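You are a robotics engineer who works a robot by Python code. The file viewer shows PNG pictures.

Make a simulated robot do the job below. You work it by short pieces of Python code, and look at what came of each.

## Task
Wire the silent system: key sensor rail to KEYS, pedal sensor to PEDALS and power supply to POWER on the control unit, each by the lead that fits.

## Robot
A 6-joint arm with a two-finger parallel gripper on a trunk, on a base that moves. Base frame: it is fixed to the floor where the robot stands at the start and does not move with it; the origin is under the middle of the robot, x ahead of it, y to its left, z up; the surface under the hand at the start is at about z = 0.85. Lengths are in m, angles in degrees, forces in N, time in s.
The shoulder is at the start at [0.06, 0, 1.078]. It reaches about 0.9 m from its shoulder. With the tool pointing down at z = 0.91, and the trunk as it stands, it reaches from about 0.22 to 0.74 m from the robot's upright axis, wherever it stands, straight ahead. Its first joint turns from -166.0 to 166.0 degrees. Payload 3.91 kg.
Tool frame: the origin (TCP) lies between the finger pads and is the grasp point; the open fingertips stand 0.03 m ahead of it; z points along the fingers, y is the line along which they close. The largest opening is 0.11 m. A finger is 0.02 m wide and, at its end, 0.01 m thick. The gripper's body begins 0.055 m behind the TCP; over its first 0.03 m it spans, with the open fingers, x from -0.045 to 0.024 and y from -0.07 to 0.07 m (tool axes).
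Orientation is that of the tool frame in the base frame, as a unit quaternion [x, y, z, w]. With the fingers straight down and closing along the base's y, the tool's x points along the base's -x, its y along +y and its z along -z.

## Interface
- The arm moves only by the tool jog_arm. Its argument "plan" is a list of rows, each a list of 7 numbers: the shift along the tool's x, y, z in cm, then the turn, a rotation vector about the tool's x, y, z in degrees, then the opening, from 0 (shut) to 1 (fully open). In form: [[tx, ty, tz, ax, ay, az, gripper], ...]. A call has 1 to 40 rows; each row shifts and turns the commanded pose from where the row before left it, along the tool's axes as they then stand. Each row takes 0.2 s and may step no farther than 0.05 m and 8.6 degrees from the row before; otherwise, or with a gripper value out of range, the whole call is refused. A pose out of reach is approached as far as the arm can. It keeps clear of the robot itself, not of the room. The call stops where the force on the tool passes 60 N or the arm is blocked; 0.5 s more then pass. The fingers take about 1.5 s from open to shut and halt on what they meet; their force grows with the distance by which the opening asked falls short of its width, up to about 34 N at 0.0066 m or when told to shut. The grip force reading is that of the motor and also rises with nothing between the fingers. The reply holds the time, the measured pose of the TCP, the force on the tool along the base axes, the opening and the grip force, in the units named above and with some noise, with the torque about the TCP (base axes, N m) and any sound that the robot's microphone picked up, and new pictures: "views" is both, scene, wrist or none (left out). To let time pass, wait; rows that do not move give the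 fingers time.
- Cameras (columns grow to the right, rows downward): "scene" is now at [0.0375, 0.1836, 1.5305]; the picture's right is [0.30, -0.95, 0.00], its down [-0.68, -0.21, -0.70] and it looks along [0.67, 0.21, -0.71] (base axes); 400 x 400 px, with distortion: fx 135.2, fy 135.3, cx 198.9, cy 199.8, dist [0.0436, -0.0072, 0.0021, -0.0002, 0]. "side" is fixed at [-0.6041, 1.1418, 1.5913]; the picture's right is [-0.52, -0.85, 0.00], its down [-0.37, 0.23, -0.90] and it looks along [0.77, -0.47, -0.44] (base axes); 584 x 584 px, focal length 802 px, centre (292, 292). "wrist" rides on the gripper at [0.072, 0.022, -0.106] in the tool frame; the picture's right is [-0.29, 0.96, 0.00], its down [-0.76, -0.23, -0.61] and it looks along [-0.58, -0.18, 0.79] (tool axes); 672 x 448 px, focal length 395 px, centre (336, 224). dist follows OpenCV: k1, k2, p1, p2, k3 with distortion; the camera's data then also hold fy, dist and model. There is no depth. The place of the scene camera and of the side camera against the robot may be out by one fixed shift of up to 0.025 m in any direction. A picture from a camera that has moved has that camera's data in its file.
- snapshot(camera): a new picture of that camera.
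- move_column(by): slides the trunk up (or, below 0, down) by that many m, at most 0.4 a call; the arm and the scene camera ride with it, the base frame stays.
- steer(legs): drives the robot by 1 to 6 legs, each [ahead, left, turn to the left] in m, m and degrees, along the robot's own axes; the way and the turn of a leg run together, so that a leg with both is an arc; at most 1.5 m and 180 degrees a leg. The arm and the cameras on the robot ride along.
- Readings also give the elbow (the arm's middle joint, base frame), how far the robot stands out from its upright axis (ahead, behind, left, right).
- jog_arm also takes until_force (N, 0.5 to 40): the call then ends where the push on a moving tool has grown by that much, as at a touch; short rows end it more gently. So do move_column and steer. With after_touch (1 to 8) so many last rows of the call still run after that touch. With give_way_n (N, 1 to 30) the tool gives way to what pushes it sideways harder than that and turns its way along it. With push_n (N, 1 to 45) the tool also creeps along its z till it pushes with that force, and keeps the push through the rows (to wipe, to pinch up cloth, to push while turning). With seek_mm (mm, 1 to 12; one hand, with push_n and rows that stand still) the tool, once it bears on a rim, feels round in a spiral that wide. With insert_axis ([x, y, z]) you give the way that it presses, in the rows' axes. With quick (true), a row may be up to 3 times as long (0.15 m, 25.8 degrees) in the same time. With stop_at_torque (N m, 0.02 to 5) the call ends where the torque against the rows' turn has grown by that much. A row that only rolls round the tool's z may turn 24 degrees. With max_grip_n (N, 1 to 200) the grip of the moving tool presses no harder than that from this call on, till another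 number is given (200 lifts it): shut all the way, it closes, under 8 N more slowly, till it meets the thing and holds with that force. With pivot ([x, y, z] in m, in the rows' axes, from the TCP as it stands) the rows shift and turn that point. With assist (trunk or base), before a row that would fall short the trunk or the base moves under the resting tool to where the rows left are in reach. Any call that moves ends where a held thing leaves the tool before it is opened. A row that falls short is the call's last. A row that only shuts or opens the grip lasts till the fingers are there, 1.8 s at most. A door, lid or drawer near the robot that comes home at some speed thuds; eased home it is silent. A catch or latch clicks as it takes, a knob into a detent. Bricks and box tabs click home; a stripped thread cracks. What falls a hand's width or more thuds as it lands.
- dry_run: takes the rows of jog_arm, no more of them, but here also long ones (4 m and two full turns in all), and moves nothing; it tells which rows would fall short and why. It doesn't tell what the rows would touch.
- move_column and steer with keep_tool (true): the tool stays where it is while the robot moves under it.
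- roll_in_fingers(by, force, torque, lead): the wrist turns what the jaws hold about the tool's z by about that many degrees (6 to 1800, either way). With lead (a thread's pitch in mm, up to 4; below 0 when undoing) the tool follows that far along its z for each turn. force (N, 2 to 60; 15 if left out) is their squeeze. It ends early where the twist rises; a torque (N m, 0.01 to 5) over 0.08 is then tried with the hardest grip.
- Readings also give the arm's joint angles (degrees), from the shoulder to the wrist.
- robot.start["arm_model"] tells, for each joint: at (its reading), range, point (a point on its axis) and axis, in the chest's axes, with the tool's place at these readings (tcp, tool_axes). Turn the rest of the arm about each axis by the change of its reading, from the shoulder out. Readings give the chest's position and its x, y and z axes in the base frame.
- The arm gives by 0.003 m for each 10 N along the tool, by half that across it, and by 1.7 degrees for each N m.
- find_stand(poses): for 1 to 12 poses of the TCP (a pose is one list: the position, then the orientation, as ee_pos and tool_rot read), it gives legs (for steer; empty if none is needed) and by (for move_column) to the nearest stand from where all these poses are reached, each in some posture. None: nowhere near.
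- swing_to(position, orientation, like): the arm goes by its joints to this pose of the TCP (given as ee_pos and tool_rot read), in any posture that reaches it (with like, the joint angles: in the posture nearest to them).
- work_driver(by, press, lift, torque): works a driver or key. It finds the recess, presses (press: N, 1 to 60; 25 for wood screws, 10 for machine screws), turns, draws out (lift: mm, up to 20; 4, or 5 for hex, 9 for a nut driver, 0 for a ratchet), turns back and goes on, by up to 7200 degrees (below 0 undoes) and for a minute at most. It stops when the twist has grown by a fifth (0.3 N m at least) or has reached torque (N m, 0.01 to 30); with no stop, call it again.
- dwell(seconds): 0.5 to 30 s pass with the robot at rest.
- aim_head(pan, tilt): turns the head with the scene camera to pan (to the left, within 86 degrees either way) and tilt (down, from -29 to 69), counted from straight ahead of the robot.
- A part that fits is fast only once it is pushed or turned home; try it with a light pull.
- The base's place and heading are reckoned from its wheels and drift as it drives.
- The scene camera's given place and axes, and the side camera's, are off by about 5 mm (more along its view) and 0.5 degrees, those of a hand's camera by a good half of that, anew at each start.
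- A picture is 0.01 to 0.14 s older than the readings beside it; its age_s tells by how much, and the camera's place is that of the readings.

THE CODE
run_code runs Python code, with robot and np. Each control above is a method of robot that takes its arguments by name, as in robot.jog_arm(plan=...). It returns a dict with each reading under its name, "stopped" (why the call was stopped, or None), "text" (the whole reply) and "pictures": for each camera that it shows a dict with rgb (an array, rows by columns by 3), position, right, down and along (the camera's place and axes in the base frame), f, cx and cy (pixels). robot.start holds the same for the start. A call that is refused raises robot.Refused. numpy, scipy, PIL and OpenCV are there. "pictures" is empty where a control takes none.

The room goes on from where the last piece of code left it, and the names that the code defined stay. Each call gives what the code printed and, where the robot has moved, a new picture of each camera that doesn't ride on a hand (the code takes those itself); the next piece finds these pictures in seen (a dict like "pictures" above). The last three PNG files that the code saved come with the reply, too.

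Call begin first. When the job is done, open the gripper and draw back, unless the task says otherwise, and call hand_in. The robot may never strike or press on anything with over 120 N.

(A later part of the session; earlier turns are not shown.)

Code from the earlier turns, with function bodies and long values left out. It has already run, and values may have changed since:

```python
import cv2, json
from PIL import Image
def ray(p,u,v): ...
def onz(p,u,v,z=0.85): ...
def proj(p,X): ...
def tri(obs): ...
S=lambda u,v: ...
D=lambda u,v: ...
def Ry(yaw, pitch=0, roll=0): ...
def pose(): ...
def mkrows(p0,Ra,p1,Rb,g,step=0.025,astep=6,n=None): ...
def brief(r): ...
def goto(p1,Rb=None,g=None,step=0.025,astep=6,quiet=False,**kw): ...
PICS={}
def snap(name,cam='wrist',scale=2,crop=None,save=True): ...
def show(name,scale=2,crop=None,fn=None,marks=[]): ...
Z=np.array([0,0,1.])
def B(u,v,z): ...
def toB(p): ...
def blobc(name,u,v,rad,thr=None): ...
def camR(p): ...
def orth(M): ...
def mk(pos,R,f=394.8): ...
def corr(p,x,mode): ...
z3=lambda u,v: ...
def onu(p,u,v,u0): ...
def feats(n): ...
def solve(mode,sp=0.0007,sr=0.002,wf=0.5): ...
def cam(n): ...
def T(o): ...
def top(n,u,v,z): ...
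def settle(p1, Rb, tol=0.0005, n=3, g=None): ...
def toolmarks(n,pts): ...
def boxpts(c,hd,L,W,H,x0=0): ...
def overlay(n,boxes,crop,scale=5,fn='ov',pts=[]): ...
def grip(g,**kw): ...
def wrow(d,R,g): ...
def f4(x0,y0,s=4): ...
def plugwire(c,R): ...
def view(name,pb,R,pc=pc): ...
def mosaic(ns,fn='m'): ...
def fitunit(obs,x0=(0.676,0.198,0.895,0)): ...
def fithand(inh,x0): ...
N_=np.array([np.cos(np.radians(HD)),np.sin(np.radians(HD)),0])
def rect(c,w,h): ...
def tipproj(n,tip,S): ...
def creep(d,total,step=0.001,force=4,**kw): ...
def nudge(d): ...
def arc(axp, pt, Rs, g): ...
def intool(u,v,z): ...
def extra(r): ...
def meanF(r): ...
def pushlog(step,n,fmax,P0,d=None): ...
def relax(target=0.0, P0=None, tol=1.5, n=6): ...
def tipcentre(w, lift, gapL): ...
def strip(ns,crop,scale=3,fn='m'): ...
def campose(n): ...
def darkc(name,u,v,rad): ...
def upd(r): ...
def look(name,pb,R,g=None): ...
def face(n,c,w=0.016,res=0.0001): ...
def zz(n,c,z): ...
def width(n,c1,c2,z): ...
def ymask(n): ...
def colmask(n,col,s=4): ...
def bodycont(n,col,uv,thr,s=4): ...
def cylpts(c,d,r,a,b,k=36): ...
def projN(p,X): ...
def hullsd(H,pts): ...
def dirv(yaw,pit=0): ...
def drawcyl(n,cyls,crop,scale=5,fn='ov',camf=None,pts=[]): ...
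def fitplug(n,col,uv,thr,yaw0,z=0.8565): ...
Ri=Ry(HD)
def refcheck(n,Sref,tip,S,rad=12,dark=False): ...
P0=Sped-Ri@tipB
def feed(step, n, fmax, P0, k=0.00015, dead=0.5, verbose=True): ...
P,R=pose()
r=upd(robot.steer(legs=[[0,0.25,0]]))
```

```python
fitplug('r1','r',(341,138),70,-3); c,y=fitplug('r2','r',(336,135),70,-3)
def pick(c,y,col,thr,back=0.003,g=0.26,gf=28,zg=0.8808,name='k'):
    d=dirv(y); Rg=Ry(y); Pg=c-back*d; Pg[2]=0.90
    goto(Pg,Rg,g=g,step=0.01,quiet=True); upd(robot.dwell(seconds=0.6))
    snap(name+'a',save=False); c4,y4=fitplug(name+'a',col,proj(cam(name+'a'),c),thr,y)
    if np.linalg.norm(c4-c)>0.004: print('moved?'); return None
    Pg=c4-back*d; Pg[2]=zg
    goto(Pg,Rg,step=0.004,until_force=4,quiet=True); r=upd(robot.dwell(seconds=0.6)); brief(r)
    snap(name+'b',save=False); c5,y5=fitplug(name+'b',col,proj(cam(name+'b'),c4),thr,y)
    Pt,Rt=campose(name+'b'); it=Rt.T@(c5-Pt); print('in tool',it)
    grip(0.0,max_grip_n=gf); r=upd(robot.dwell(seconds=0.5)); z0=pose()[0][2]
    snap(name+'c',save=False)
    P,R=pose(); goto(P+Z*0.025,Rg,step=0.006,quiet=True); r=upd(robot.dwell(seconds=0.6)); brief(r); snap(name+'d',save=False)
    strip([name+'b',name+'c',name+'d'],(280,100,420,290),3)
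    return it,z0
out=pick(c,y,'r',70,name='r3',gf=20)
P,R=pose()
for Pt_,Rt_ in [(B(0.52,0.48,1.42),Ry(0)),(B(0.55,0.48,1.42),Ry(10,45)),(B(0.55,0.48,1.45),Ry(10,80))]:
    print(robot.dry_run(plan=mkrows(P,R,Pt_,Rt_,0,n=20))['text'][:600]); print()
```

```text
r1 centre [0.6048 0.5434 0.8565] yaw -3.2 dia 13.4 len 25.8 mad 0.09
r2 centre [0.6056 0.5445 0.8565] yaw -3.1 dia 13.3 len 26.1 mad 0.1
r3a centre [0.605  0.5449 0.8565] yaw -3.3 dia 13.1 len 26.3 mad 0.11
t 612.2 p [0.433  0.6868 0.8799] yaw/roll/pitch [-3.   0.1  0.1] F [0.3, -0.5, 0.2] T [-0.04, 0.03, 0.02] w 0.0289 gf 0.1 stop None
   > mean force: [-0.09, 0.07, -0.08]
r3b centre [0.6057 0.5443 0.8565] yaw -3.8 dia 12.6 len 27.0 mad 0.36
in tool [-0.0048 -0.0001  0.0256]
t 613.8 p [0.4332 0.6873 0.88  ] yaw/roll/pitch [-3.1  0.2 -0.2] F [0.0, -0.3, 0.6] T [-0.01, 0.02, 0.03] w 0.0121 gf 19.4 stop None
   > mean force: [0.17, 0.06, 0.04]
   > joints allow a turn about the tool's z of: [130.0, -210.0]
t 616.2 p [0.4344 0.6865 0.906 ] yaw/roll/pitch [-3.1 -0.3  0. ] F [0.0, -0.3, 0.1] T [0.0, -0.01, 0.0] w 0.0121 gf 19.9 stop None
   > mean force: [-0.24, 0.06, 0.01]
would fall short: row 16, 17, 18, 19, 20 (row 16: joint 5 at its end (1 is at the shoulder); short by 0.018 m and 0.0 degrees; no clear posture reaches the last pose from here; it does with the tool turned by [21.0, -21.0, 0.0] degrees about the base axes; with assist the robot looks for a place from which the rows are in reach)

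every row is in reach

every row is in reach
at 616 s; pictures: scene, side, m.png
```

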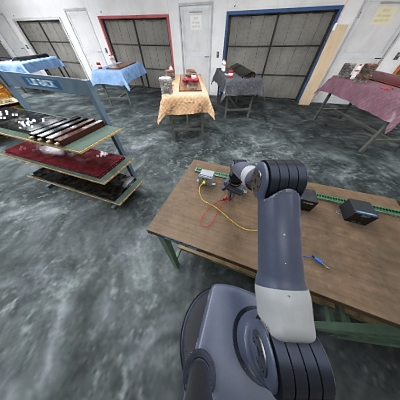

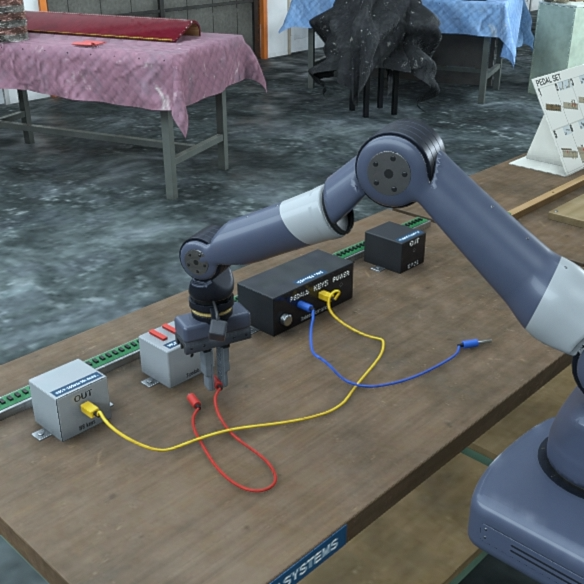

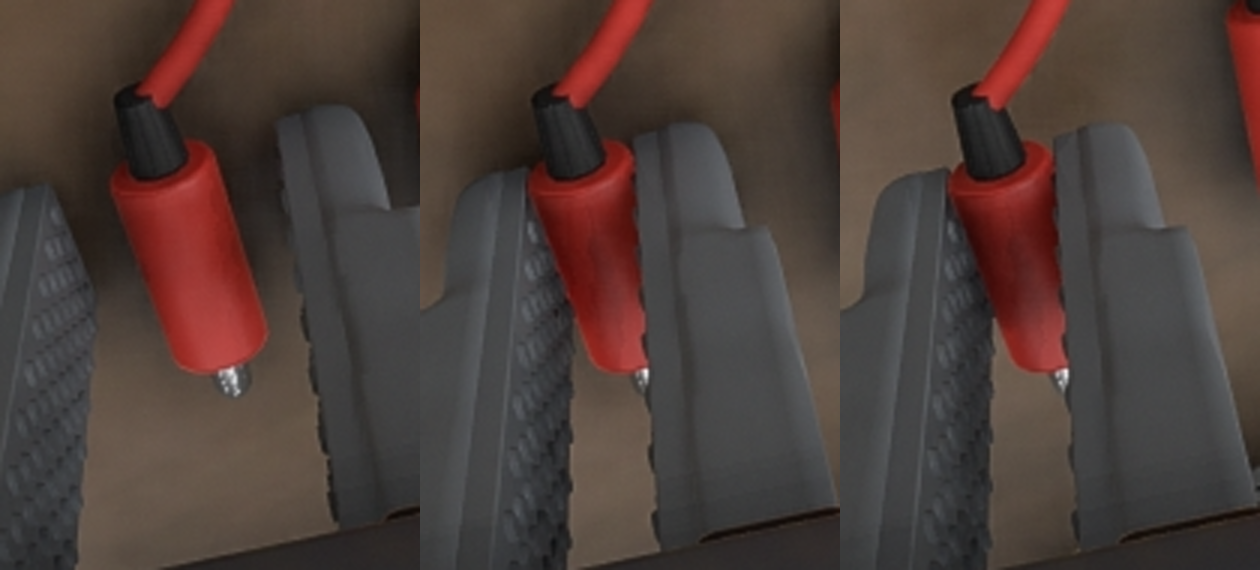

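```python
def sideview(n,crop=(20,60,420,520)):
    snap(n,'side',save=False); x0,y0,x1,y1=crop; return PICS[n]['rgb'][y0:y1,x0:x1]
ims=[]
for pb,R_ in [((0.635,0.52,1.00),Ry(0,10)),((0.65,0.51,1.10),Ry(5,30)),((0.65,0.51,1.18),Ry(10,45))]:
    goto(B(*pb),R_,step=0.008,astep=3,until_force=6); ims.append(sideview('s'))
Image.fromarray(cv2.resize(np.hstack(ims),None,fx=1.4,fy=1.4,interpolation=cv2.INTER_CUBIC)).save('m.png')
```

```text
t 621.0 p [0.4722 0.6703 0.9997] yaw/roll/pitch [ 0.   0.2 10. ] F [0.1, 0.3, 0.1] T [0.02, 0.02, 0.01] w 0.0121 gf 19.6 stop None
   > joints allow a turn about the tool's z of: [130.0, -200.0]
t 625.5 p [0.489  0.6644 1.0997] yaw/roll/pitch [ 5.2 -0.1 30.2] F [-0.4, -1.2, 0.5] T [0.0, 0.02, 0.0] w 0.0121 gf 20.2 stop None
   > joints allow a turn about the tool's z of: [130.0, -210.0]
t 629.7 p [0.4897 0.6659 1.1803] yaw/roll/pitch [10.   0.2 45.2] F [-0.8, -0.5, -1.0] T [0.01, 0.01, -0.01] w 0.0121 gf 19.5 stop None
   > joints allow a turn about the tool's z of: [130.0, -210.0]
at 630 s; pictures: scene, side, m.png
```

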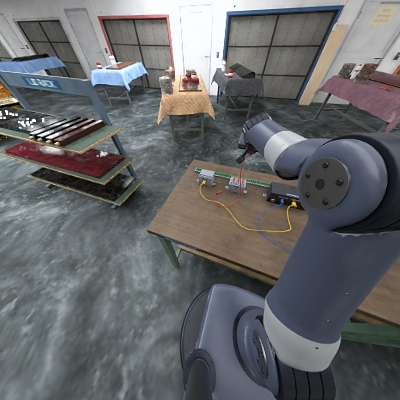

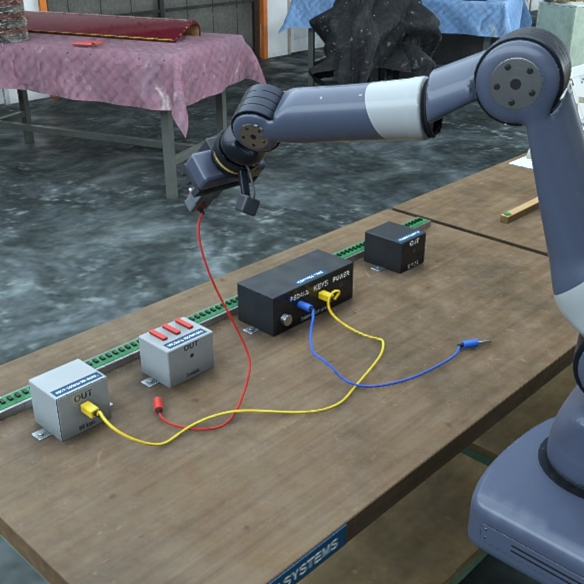

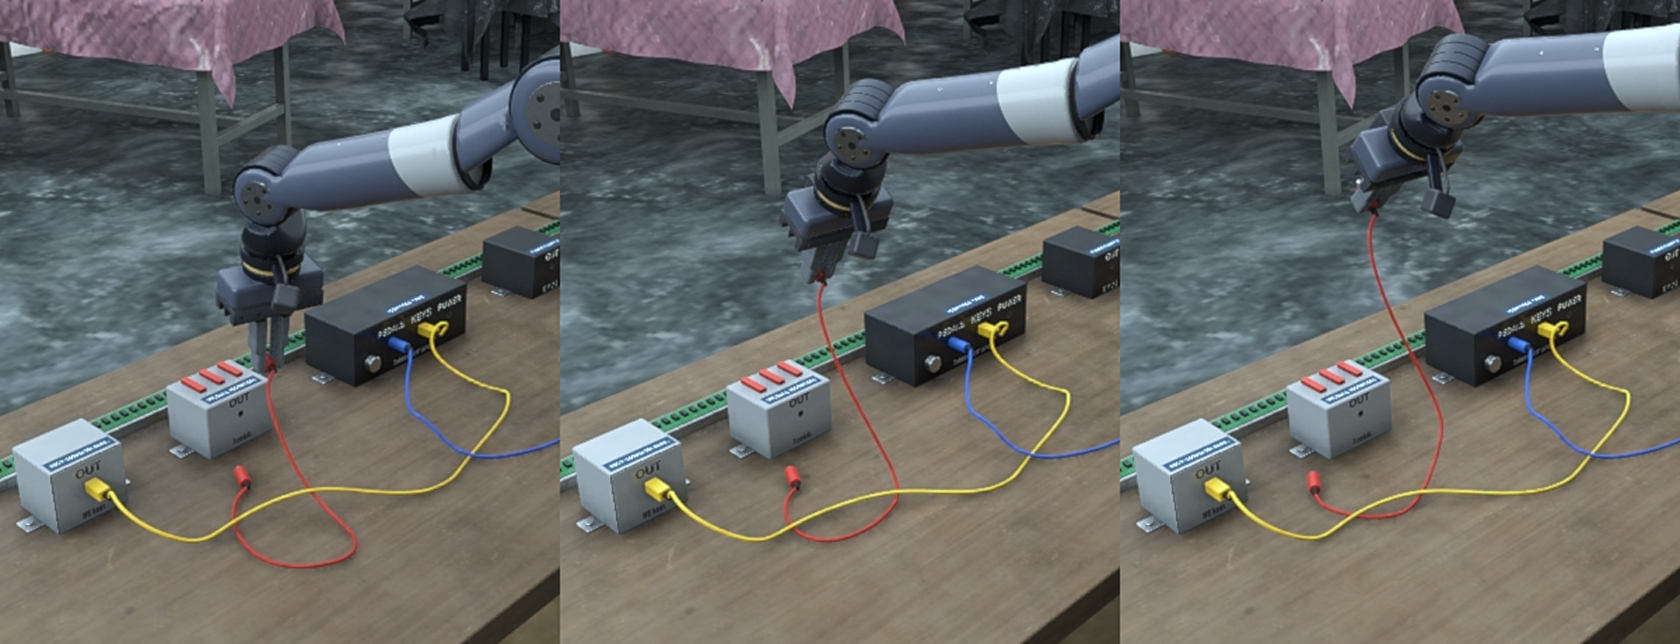

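```python
ims=[]
for pb,R_ in [((0.68,0.53,1.24),Ry(12,55)),((0.68,0.56,1.30),Ry(15,60)),((0.63,0.58,1.36),Ry(15,65))]:
    goto(B(*pb),R_,step=0.006,astep=3,until_force=6); upd(robot.dwell(seconds=0.6)); ims.append(sideview('s',(20,20,420,520)))
Image.fromarray(cv2.resize(np.hstack(ims),None,fx=1.4,fy=1.4,interpolation=cv2.INTER_CUBIC)).save('m.png')
```

```text
t 635.0 p [0.5138 0.6935 1.2387] yaw/roll/pitch [12.2 -0.2 54.7] F [0.5, 0.1, 0.3] T [0.02, 0.0, 0.02] w 0.0121 gf 19.4 stop None
   > joints allow a turn about the tool's z of: [130.0, -210.0]
t 638.9 p [0.5057 0.7202 1.3011] yaw/roll/pitch [14.7  0.4 59.8] F [-0.1, 0.1, -0.7] T [0.02, 0.03, -0.05] w 0.0121 gf 19.4 stop None
   > joints allow a turn about the tool's z of: [130.0, -210.0]
t 643.7 p [0.4514 0.7268 1.36  ] yaw/roll/pitch [15.1 -0.3 65.2] F [0.3, 0.3, -0.8] T [-0.01, -0.01, 0.01] w 0.0121 gf 19.7 stop None
   > joints allow a turn about the tool's z of: [120.0, -210.0]
at 645 s; pictures: scene, side, m.png
```

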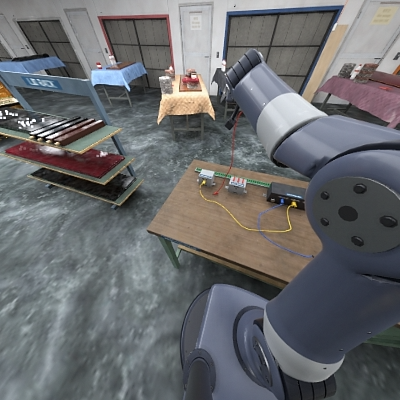

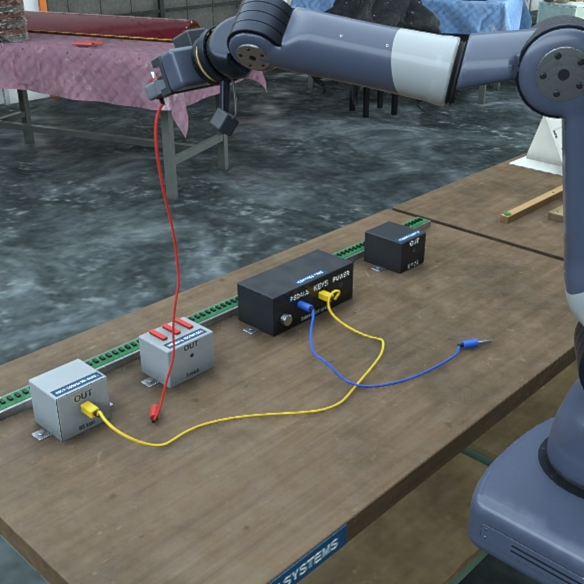

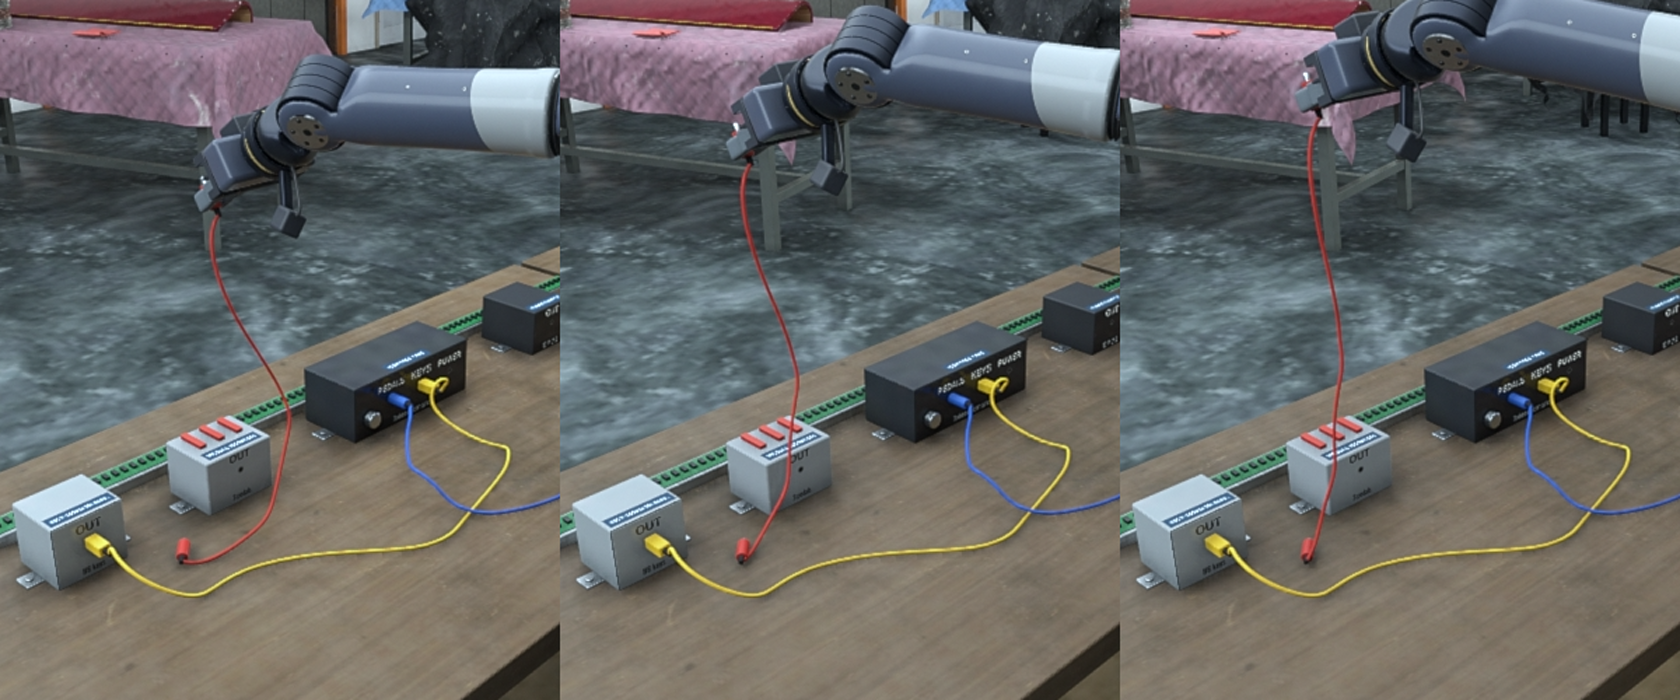

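```python
ims=[]
goto(B(0.59,0.61,1.42),Ry(20,70),step=0.004,astep=3,until_force=6); upd(robot.dwell(seconds=1.0)); ims.append(sideview('s',(20,0,420,520)))
goto(B(0.57,0.60,1.53),Ry(20,75),step=0.006,astep=3,until_force=6); upd(robot.dwell(seconds=1.0)); ims.append(sideview('s',(20,0,420,520)))
goto(B(0.56,0.38,1.54),Ry(15,75),step=0.008,astep=3); upd(robot.dwell(seconds=1.0)); ims.append(sideview('s',(20,0,420,520)))
Image.fromarray(cv2.resize(np.hstack(ims),None,fx=1.4,fy=1.4,interpolation=cv2.INTER_CUBIC)).save('m.png')
```

```text
t 652.9 p [0.4068 0.7468 1.4184] yaw/roll/pitch [20.   0.3 70. ] F [0.7, 0.4, -0.2] T [-0.04, 0.03, 0.0] w 0.0121 gf 20.0 stop None
   > joints allow a turn about the tool's z of: [130.0, -210.0]
t 659.5 p [0.3877 0.7305 1.5293] yaw/roll/pitch [20.  -0.2 74.8] F [-1.1, 0.4, 0.6] T [0.0, 0.02, -0.02] w 0.0121 gf 20.0 stop None
   > joints allow a turn about the tool's z of: [140.0, -200.0]
t 667.1 p [0.4369 0.5128 1.5415] yaw/roll/pitch [14.9 -0.1 75.6] F [0.3, 0.8, 0.2] T [0.01, 0.0, 0.0] w 0.0121 gf 20.2 stop None
   > joints allow a turn about the tool's z of: [160.0, -170.0]
at 669 s; pictures: scene, side, m.png
```

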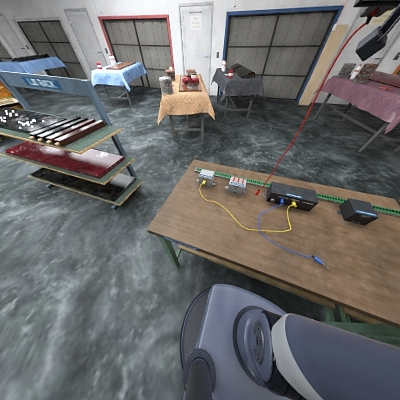

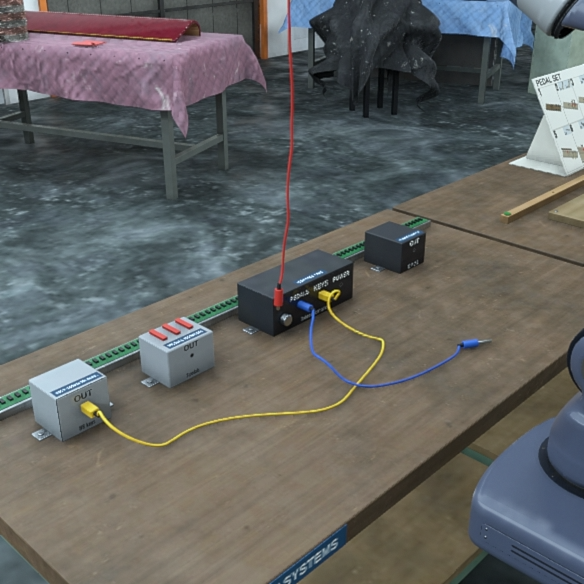

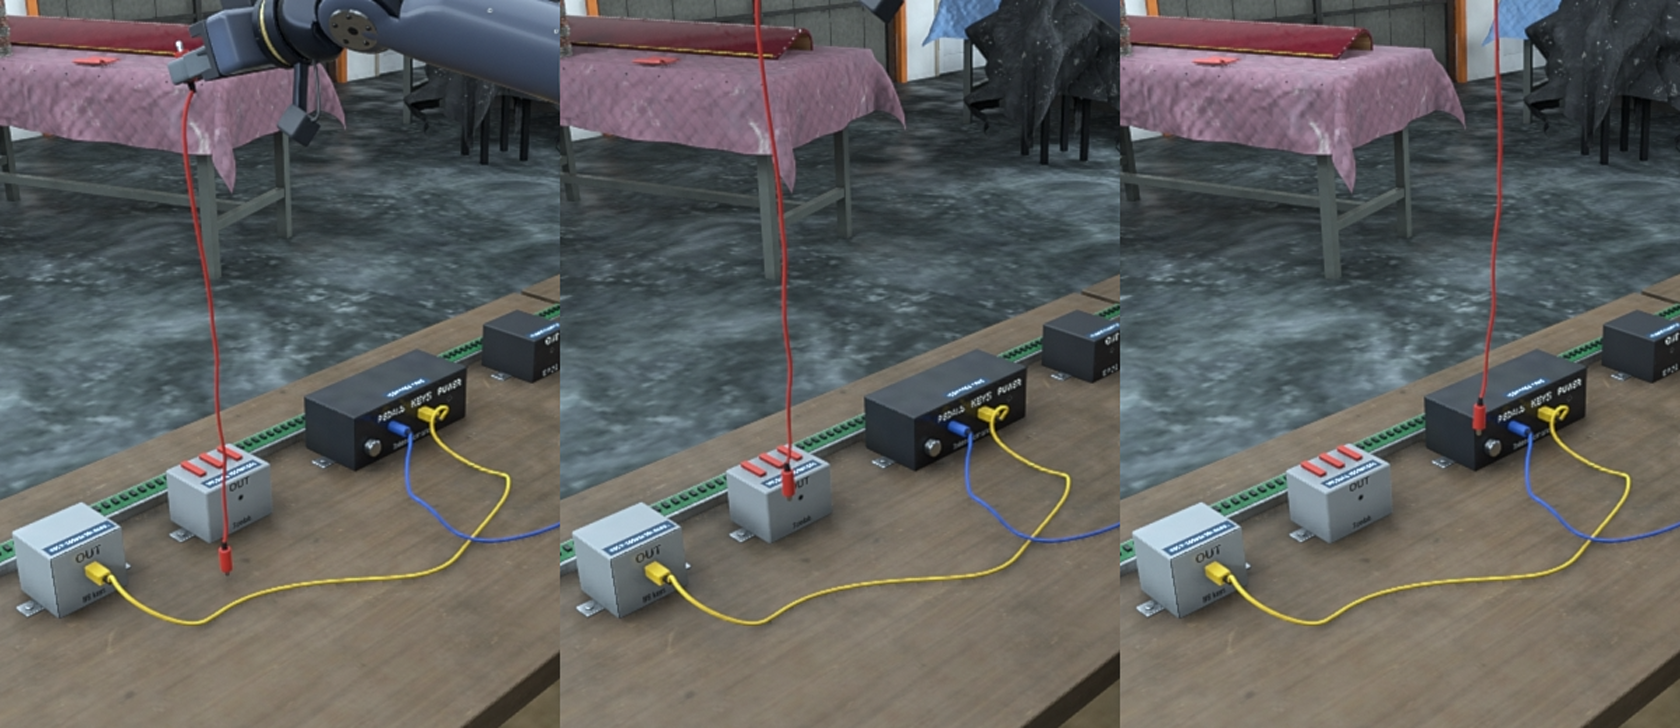

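```python
r=upd(robot.steer(legs=[[0,-0.33,0]])); brief(r); print([l for l in r['text'].split('\n') if l.startswith('robot x')], toB(pose()[0]))
upd(robot.dwell(seconds=6))
ims=[]
for i in range(3):
    ims.append(sideview('s',(284,100,584,420))); upd(robot.dwell(seconds=0.5))
Image.fromarray(cv2.resize(np.hstack(ims),None,fx=1.7,fy=1.7,interpolation=cv2.INTER_CUBIC)).save('m.png')
```

```text
t 673.5 p [0.5195 0.1995 1.5413] yaw/roll/pitch [14.8 -0.2 75.6] F [0.0, 0.1, 0.6] T [-0.03, 0.01, 0.0] w 0.0121 gf 19.9 stop None
['robot x, y, heading: [-0.0313, 0.0225, 15.1]'] [0.5539 0.0534 1.5413]
at 682 s; pictures: scene, side, m.png
```

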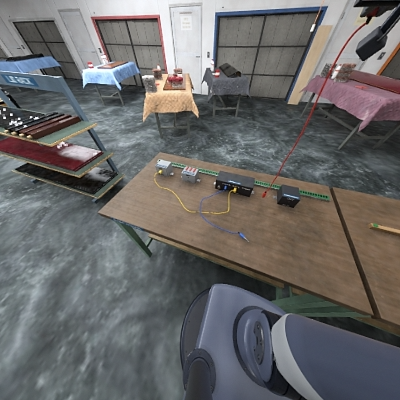

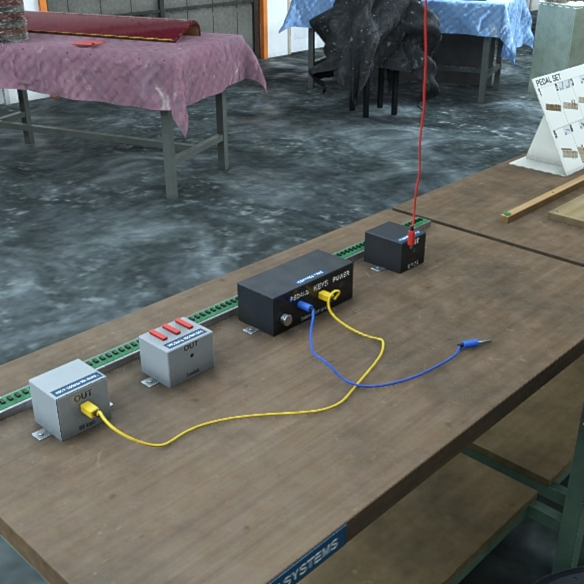

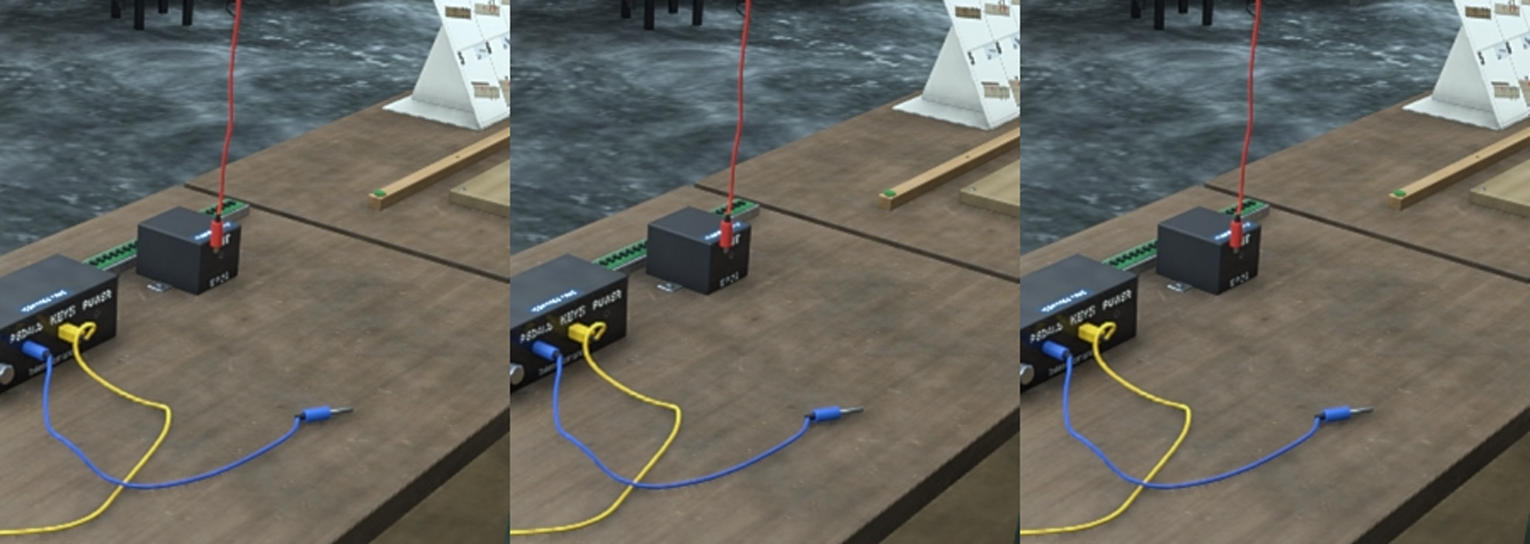

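```python
ims=[]
for pb,R_ in [((0.56,0.03,1.43),Ry(15,70)),((0.49,0.01,1.33),Ry(15,55)),((0.40,-0.04,1.17),Ry(15,30))]:
    goto(B(*pb),R_,step=0.008,astep=3); upd(robot.dwell(seconds=0.6)); ims.append(sideview('s',(284,100,584,420)))
Image.fromarray(cv2.resize(np.hstack(ims),None,fx=1.7,fy=1.7,interpolation=cv2.INTER_CUBIC)).save('m.png')
```

```text
t 685.1 p [0.533  0.1792 1.4295] yaw/roll/pitch [15.1  0.1 69.8] F [-0.6, 0.0, -0.5] T [-0.03, -0.01, 0.0] w 0.0121 gf 19.3 stop None
   > joints allow a turn about the tool's z of: [170.0, -170.0]
t 690.1 p [0.4678 0.1403 1.3301] yaw/roll/pitch [15.1 -0.2 55.3] F [-0.7, -0.1, -0.2] T [0.01, 0.03, -0.01] w 0.0121 gf 19.7 stop None
   > joints allow a turn about the tool's z of: [170.0, -160.0]
t 696.8 p [0.3953 0.068  1.1698] yaw/roll/pitch [15.1  0.3 29.8] F [0.7, 0.8, 0.5] T [-0.03, -0.01, -0.01] w 0.0121 gf 19.7 stop None
   > joints allow a turn about the tool's z of: [190.0, -150.0]
at 697 s; pictures: scene, side, m.png
```

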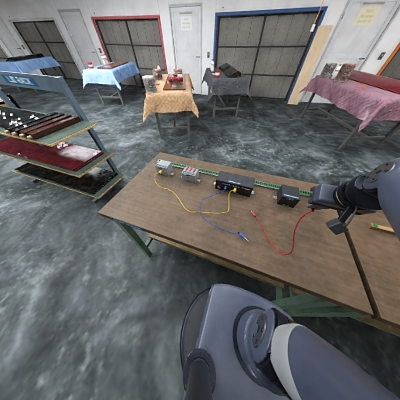

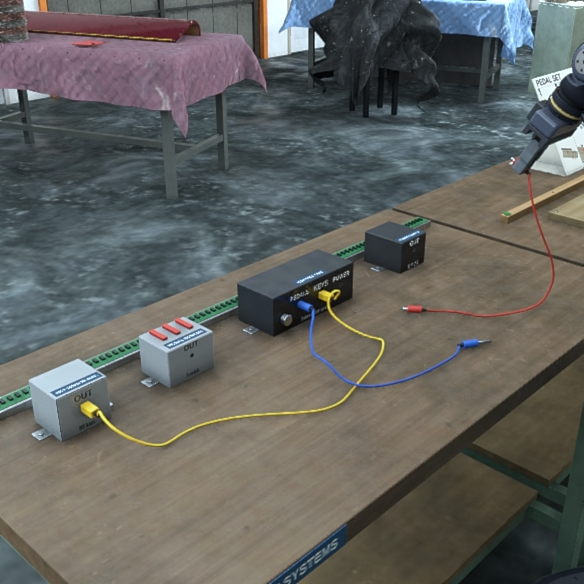

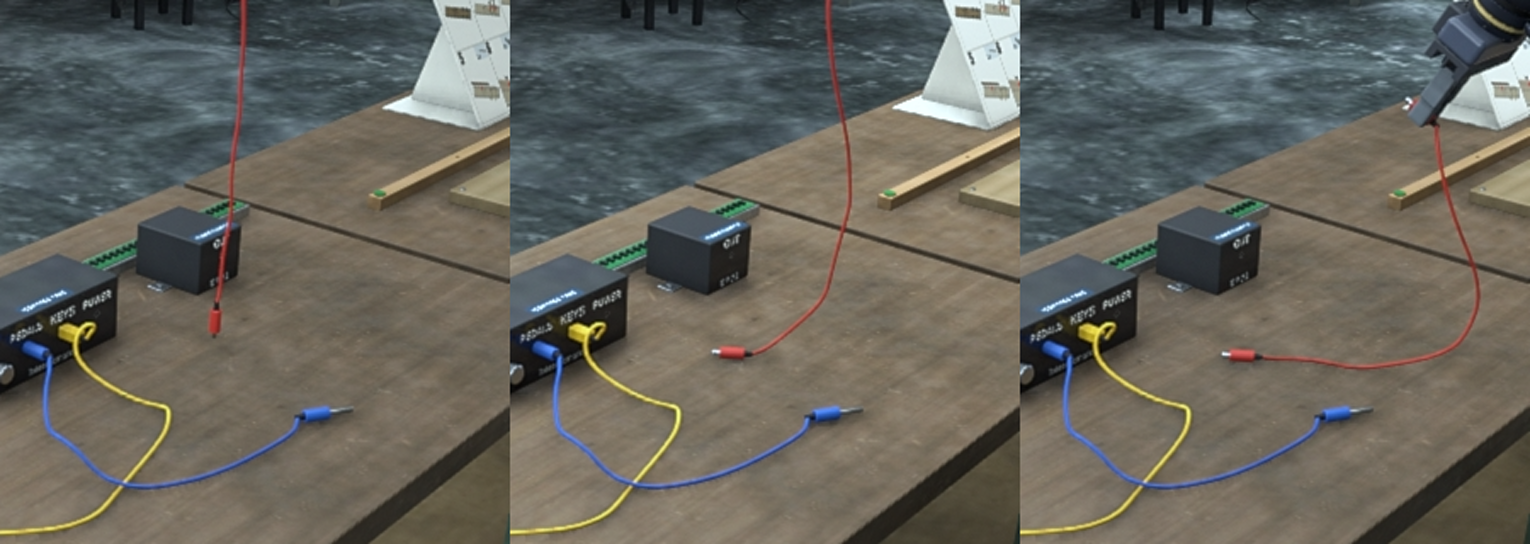

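```python
ims=[]
for pb,R_ in [((0.46,-0.12,1.03),Ry(5,10)),((0.56,-0.16,0.90),Ry(5,0))]:
    goto(B(*pb),R_,step=0.008,astep=3); upd(robot.dwell(seconds=0.6)); ims.append(sideview('s',(284,100,584,420)))
goto(B(0.56,-0.16,0.881),Ry(5,0),step=0.003,until_force=3)
grip(0.24); snap('r5',save=False)
goto(B(0.56,-0.16,0.95),Ry(5,0),step=0.01,quiet=True); upd(robot.dwell(seconds=0.6)); snap('r6',save=False)
ims.append(sideview('s',(284,100,584,420)))
Image.fromarray(cv2.resize(np.hstack(ims),None,fx=1.7,fy=1.7,interpolation=cv2.INTER_CUBIC)).save('m2.png')
mosaic(['r5','r6'])
```

```text
t 702.7 p [0.4757 0.0067 1.0299] yaw/roll/pitch [ 5.1 -0.1 10. ] F [0.2, 0.0, 0.0] T [-0.02, -0.02, 0.01] w 0.0121 gf 18.8 stop None
   > joints allow a turn about the tool's z of: [180.0, -160.0]
t 708.1 p [ 0.5803 -0.0044  0.8991] yaw/roll/pitch [ 5.2 -0.1  0.2] F [-0.1, -0.3, 0.5] T [-0.02, 0.0, 0.01] w 0.0121 gf 19.4 stop None
   > joints allow a turn about the tool's z of: [180.0, -160.0]
t 710.4 p [ 0.5834 -0.0047  0.8818] yaw/roll/pitch [ 4.6 -0.1 -0. ] F [0.4, -0.6, -0.3] T [0.01, -0.03, 0.01] w 0.0121 gf 19.9 stop None
   > joints allow a turn about the tool's z of: [180.0, -160.0]
t 711.4 p [ 0.585  -0.0029  0.8801] yaw/roll/pitch [ 4.6 -0.1 -0. ] F [0.3, 0.3, 0.7] T [0.02, 0.02, 0.02] w 0.0264 gf 0.1 stop None
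   > mean force: [0.18, -0.2, -0.02]
   > joints allow a turn about the tool's z of: [180.0, -160.0]
at 714 s; pictures: scene, side, m2.png, m.png
```

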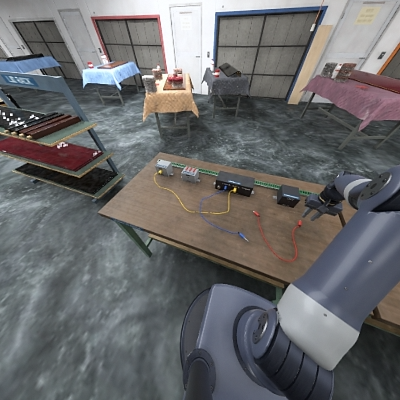

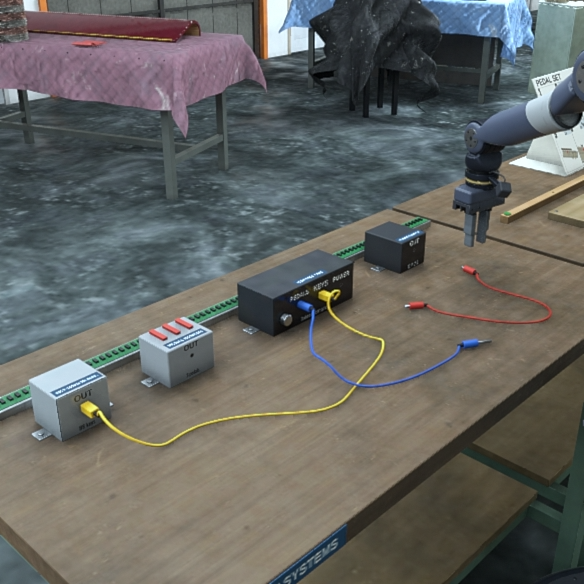

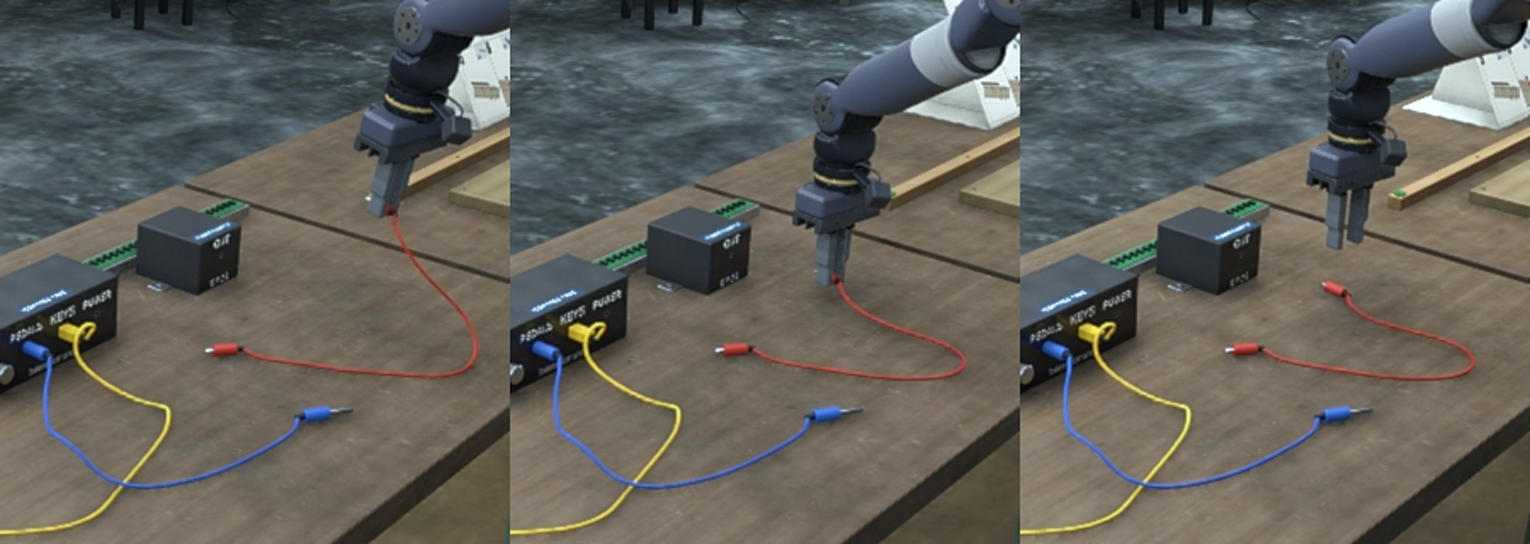

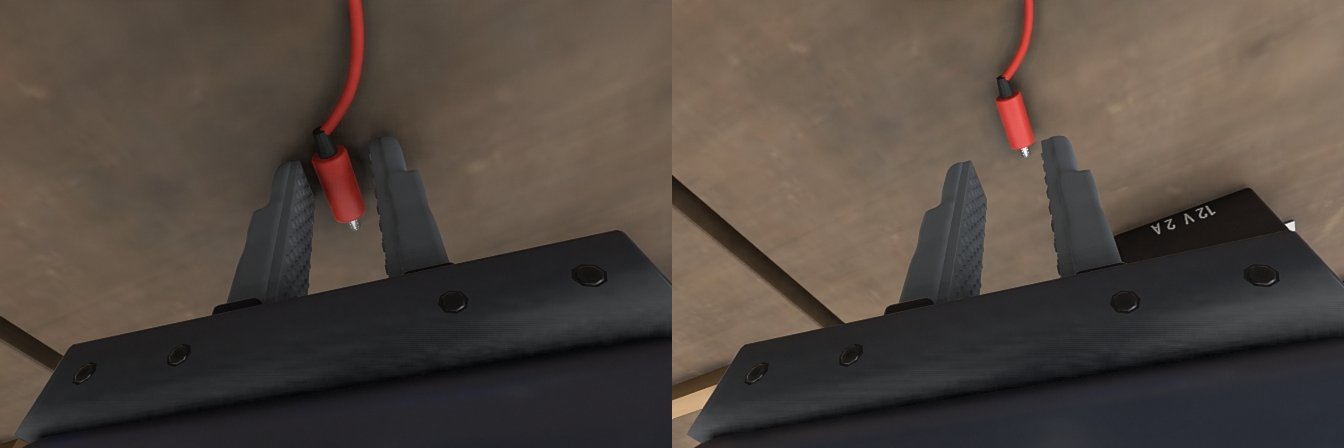

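```python
goto(B(0.55,0.05,1.04),Ry(15),g=0.9,quiet=True)
r=upd(robot.steer(legs=[[0,0.33,0]])); brief(r); print([l for l in r['text'].split('\n') if l.startswith('robot x')], toB(pose()[0]))
look('s1',(0.61,0.51,0.99),Ry(15),g=0.9)
look('s2',(0.63,0.545,0.945),Ry(15),g=0.9)
look('s3',(0.635,0.515,0.92),Ry(15),g=0.9)
look('s4',(0.62,0.45,0.95),Ry(15),g=0.12)
S0=B(0.678,0.526,0.895)
for n in ['s1','s2','s3','s4']: print(n,proj(cam(n),S0))
mosaic(['s1','s2','s3','s4'])
```

```text
t 719.1 p [0.4325 0.5123 1.0411] yaw/roll/pitch [15.5  0.  -0.1] F [0.3, -0.2, 0.7] T [0.01, 0.0, 0.01] w 0.0991 gf 0.0 stop None
['robot x, y, heading: [-0.1122, 0.3428, 14.9]'] [0.5537 0.3781 1.0411]
s1 [396.7293 201.7979]
s2 [330.3329 242.0937]
s3 [396.9126 255.4502]
s4 [523.0156 207.1443]
at 728 s; pictures: scene, side, m.png
```

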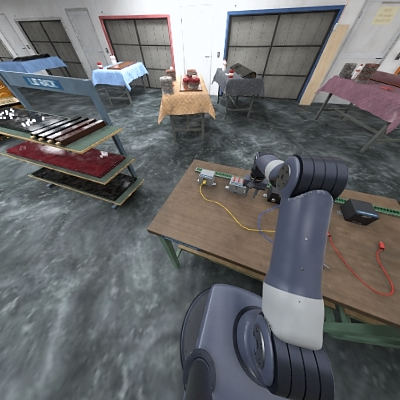

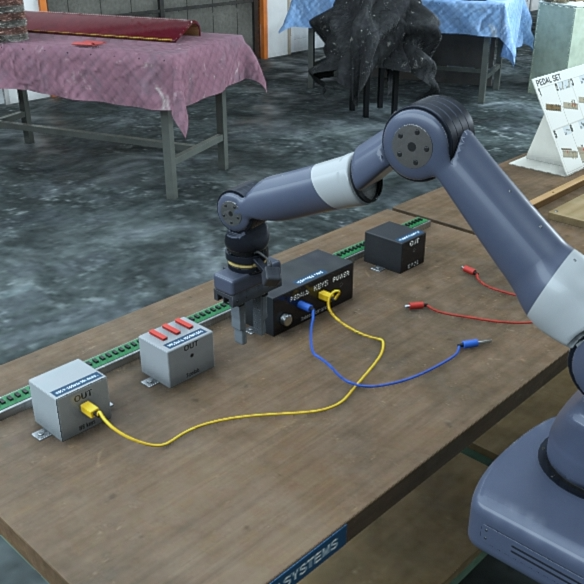

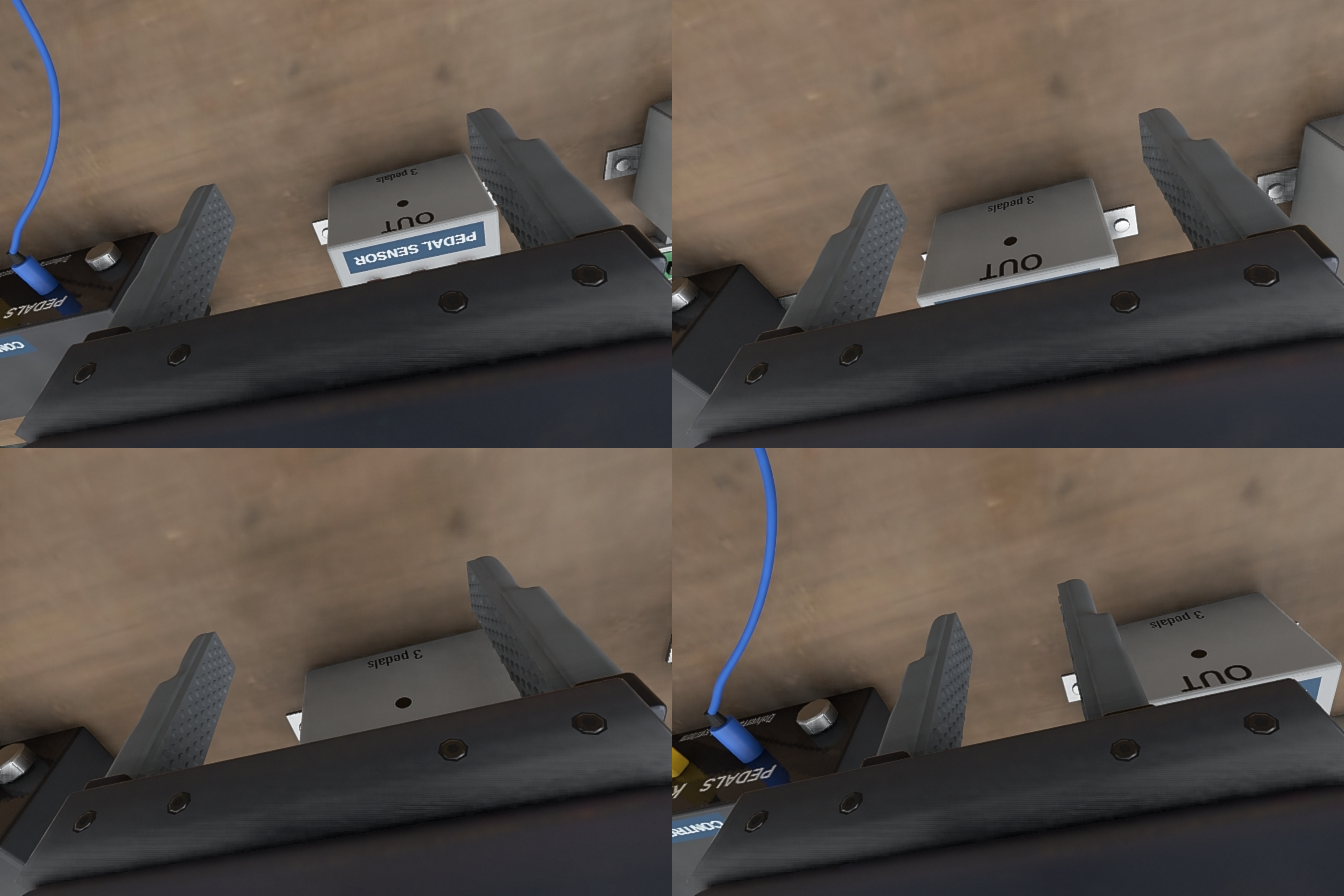

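```python
o=[(n,*darkc(n,u,v,14)) for n,u,v in [('s1',403,203),('s2',338,241),('s3',403,255),('s4',527,206)]]
print(T(o))
for n,u,v in o: print(n,top(n,u,v,0.895), top(n,u,v,0.8945))
# face heading from bottom edge
a=onz(cam('s2'),266,212,0.8497); b=onz(cam('s2'),420,177,0.8497); print('face',toB(a),toB(b),np.degrees(np.arctan2(*(b-a)[[1,0]]))-90)
a=onz(cam('s1'),327,249,0.929); b=onz(cam('s1'),497,208,0.929); print('face',toB(a),toB(b),np.degrees(np.arctan2(*(b-a)[[1,0]]))-90)
goto(B(0.50,0.36,1.02),Ry(-20),g=0.4,quiet=True)
look('c1',(0.37,0.09,0.99),Ry(-95),g=0.4)
show('c1',2)
```

```text
(array([0.6821, 0.5291, 0.8911]), [0.0009, 0.0002, 0.0005, 0.0008])
s1 [0.6804 0.5293 0.895 ] [0.6807 0.5293 0.8945]
s2 [0.6787 0.5301 0.895 ] [0.6791 0.53   0.8945]
s3 [0.6785 0.5288 0.895 ] [0.679  0.5288 0.8945]
s4 [0.6778 0.5278 0.895 ] [0.6782 0.528  0.8945]
face [0.6791 0.4829 0.8497] [0.6823 0.579  0.8497] 13.56199083820529
face [0.6738 0.4831 0.929 ] [0.673  0.5754 0.929 ] 15.992844890233286
at 735 s; pictures: scene, side, c1.png
```

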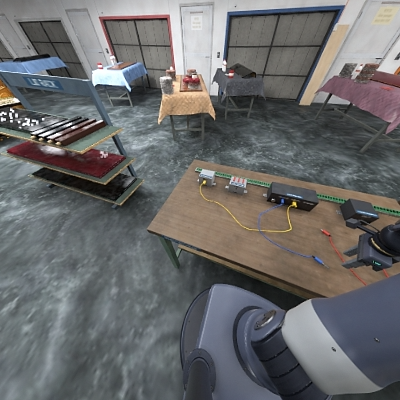

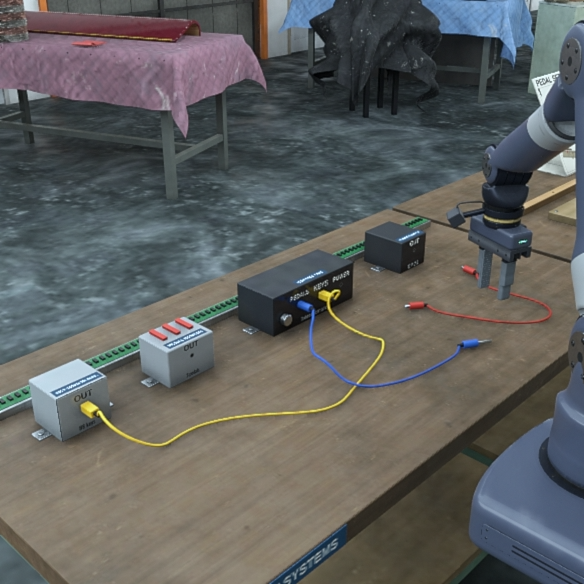

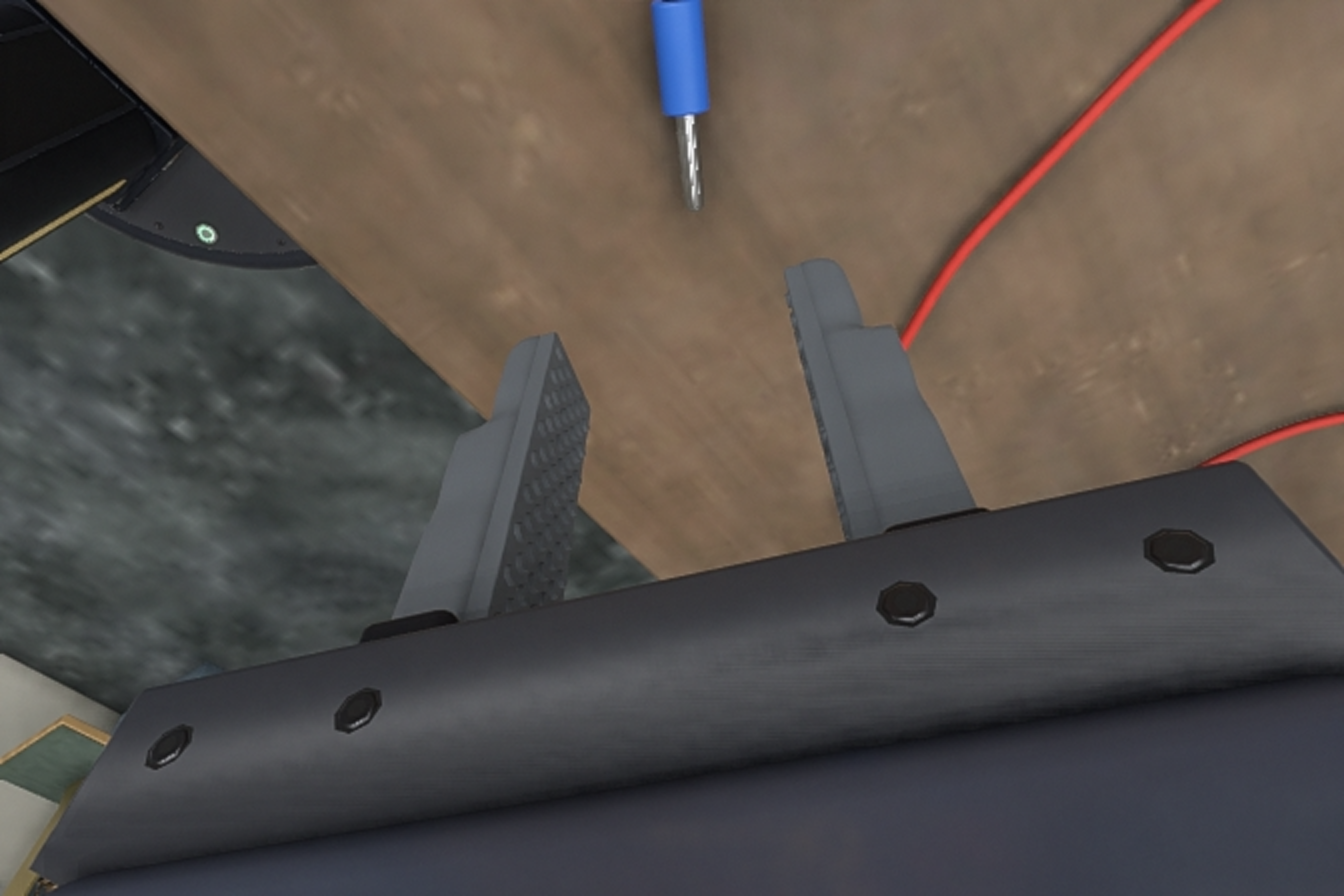

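```python
c,y=fitplug('c1','b',(340,30),25,-105)
look('c2',tuple(toB(c)[:2])+(0.93,),Ry(y),g=0.3)
c,y=fitplug('c2','b',proj(cam('c2'),c),25,y)
out=pick(c,y,'b',25,name='c3',gf=28); print(out)
```

```text
c1 centre [0.3895 0.1141 0.8565] yaw -105.7 dia 13.7 len 26.7 mad 0.1
c2 centre [0.3911 0.1165 0.8565] yaw -105.6 dia 13.6 len 27.3 mad 0.09
c3a centre [0.3915 0.1164 0.8565] yaw -105.4 dia 13.4 len 27.0 mad 0.12
t 740.5 p [0.3468 0.2197 0.8833] yaw/roll/pitch [-105.7    0.1    0.1] F [0.5, -0.1, 0.4] T [-0.01, 0.02, -0.01] w 0.0285 gf 0.1 stop None
   > mean force: [-0.23, 0.19, 0.13]
c3b centre [0.3911 0.1166 0.8565] yaw -105.2 dia 13.4 len 27.0 mad 0.17
in tool [-0.0033 -0.0008  0.0261]
t 741.9 p [0.3472 0.2194 0.8829] yaw/roll/pitch [-105.7   -0.2    0. ] F [0.2, -0.3, 0.3] T [0.0, -0.01, -0.01] w 0.0125 gf 24.3 stop None
   > mean force: [0.09, -0.04, 0.12]
   > joints allow a turn about the tool's z of: [80.0, -260.0]
t 744.3 p [0.3463 0.22   0.9065] yaw/roll/pitch [-105.7   -0.2    0. ] F [-0.1, 0.6, -0.6] T [0.05, 0.0, 0.0] w 0.0125 gf 23.9 stop None
   > mean force: [0.06, 0.17, -0.16]
(array([-0.0033, -0.0008,  0.0261]), np.float64(0.8829))
at 744 s; pictures: scene, side, m.png
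```

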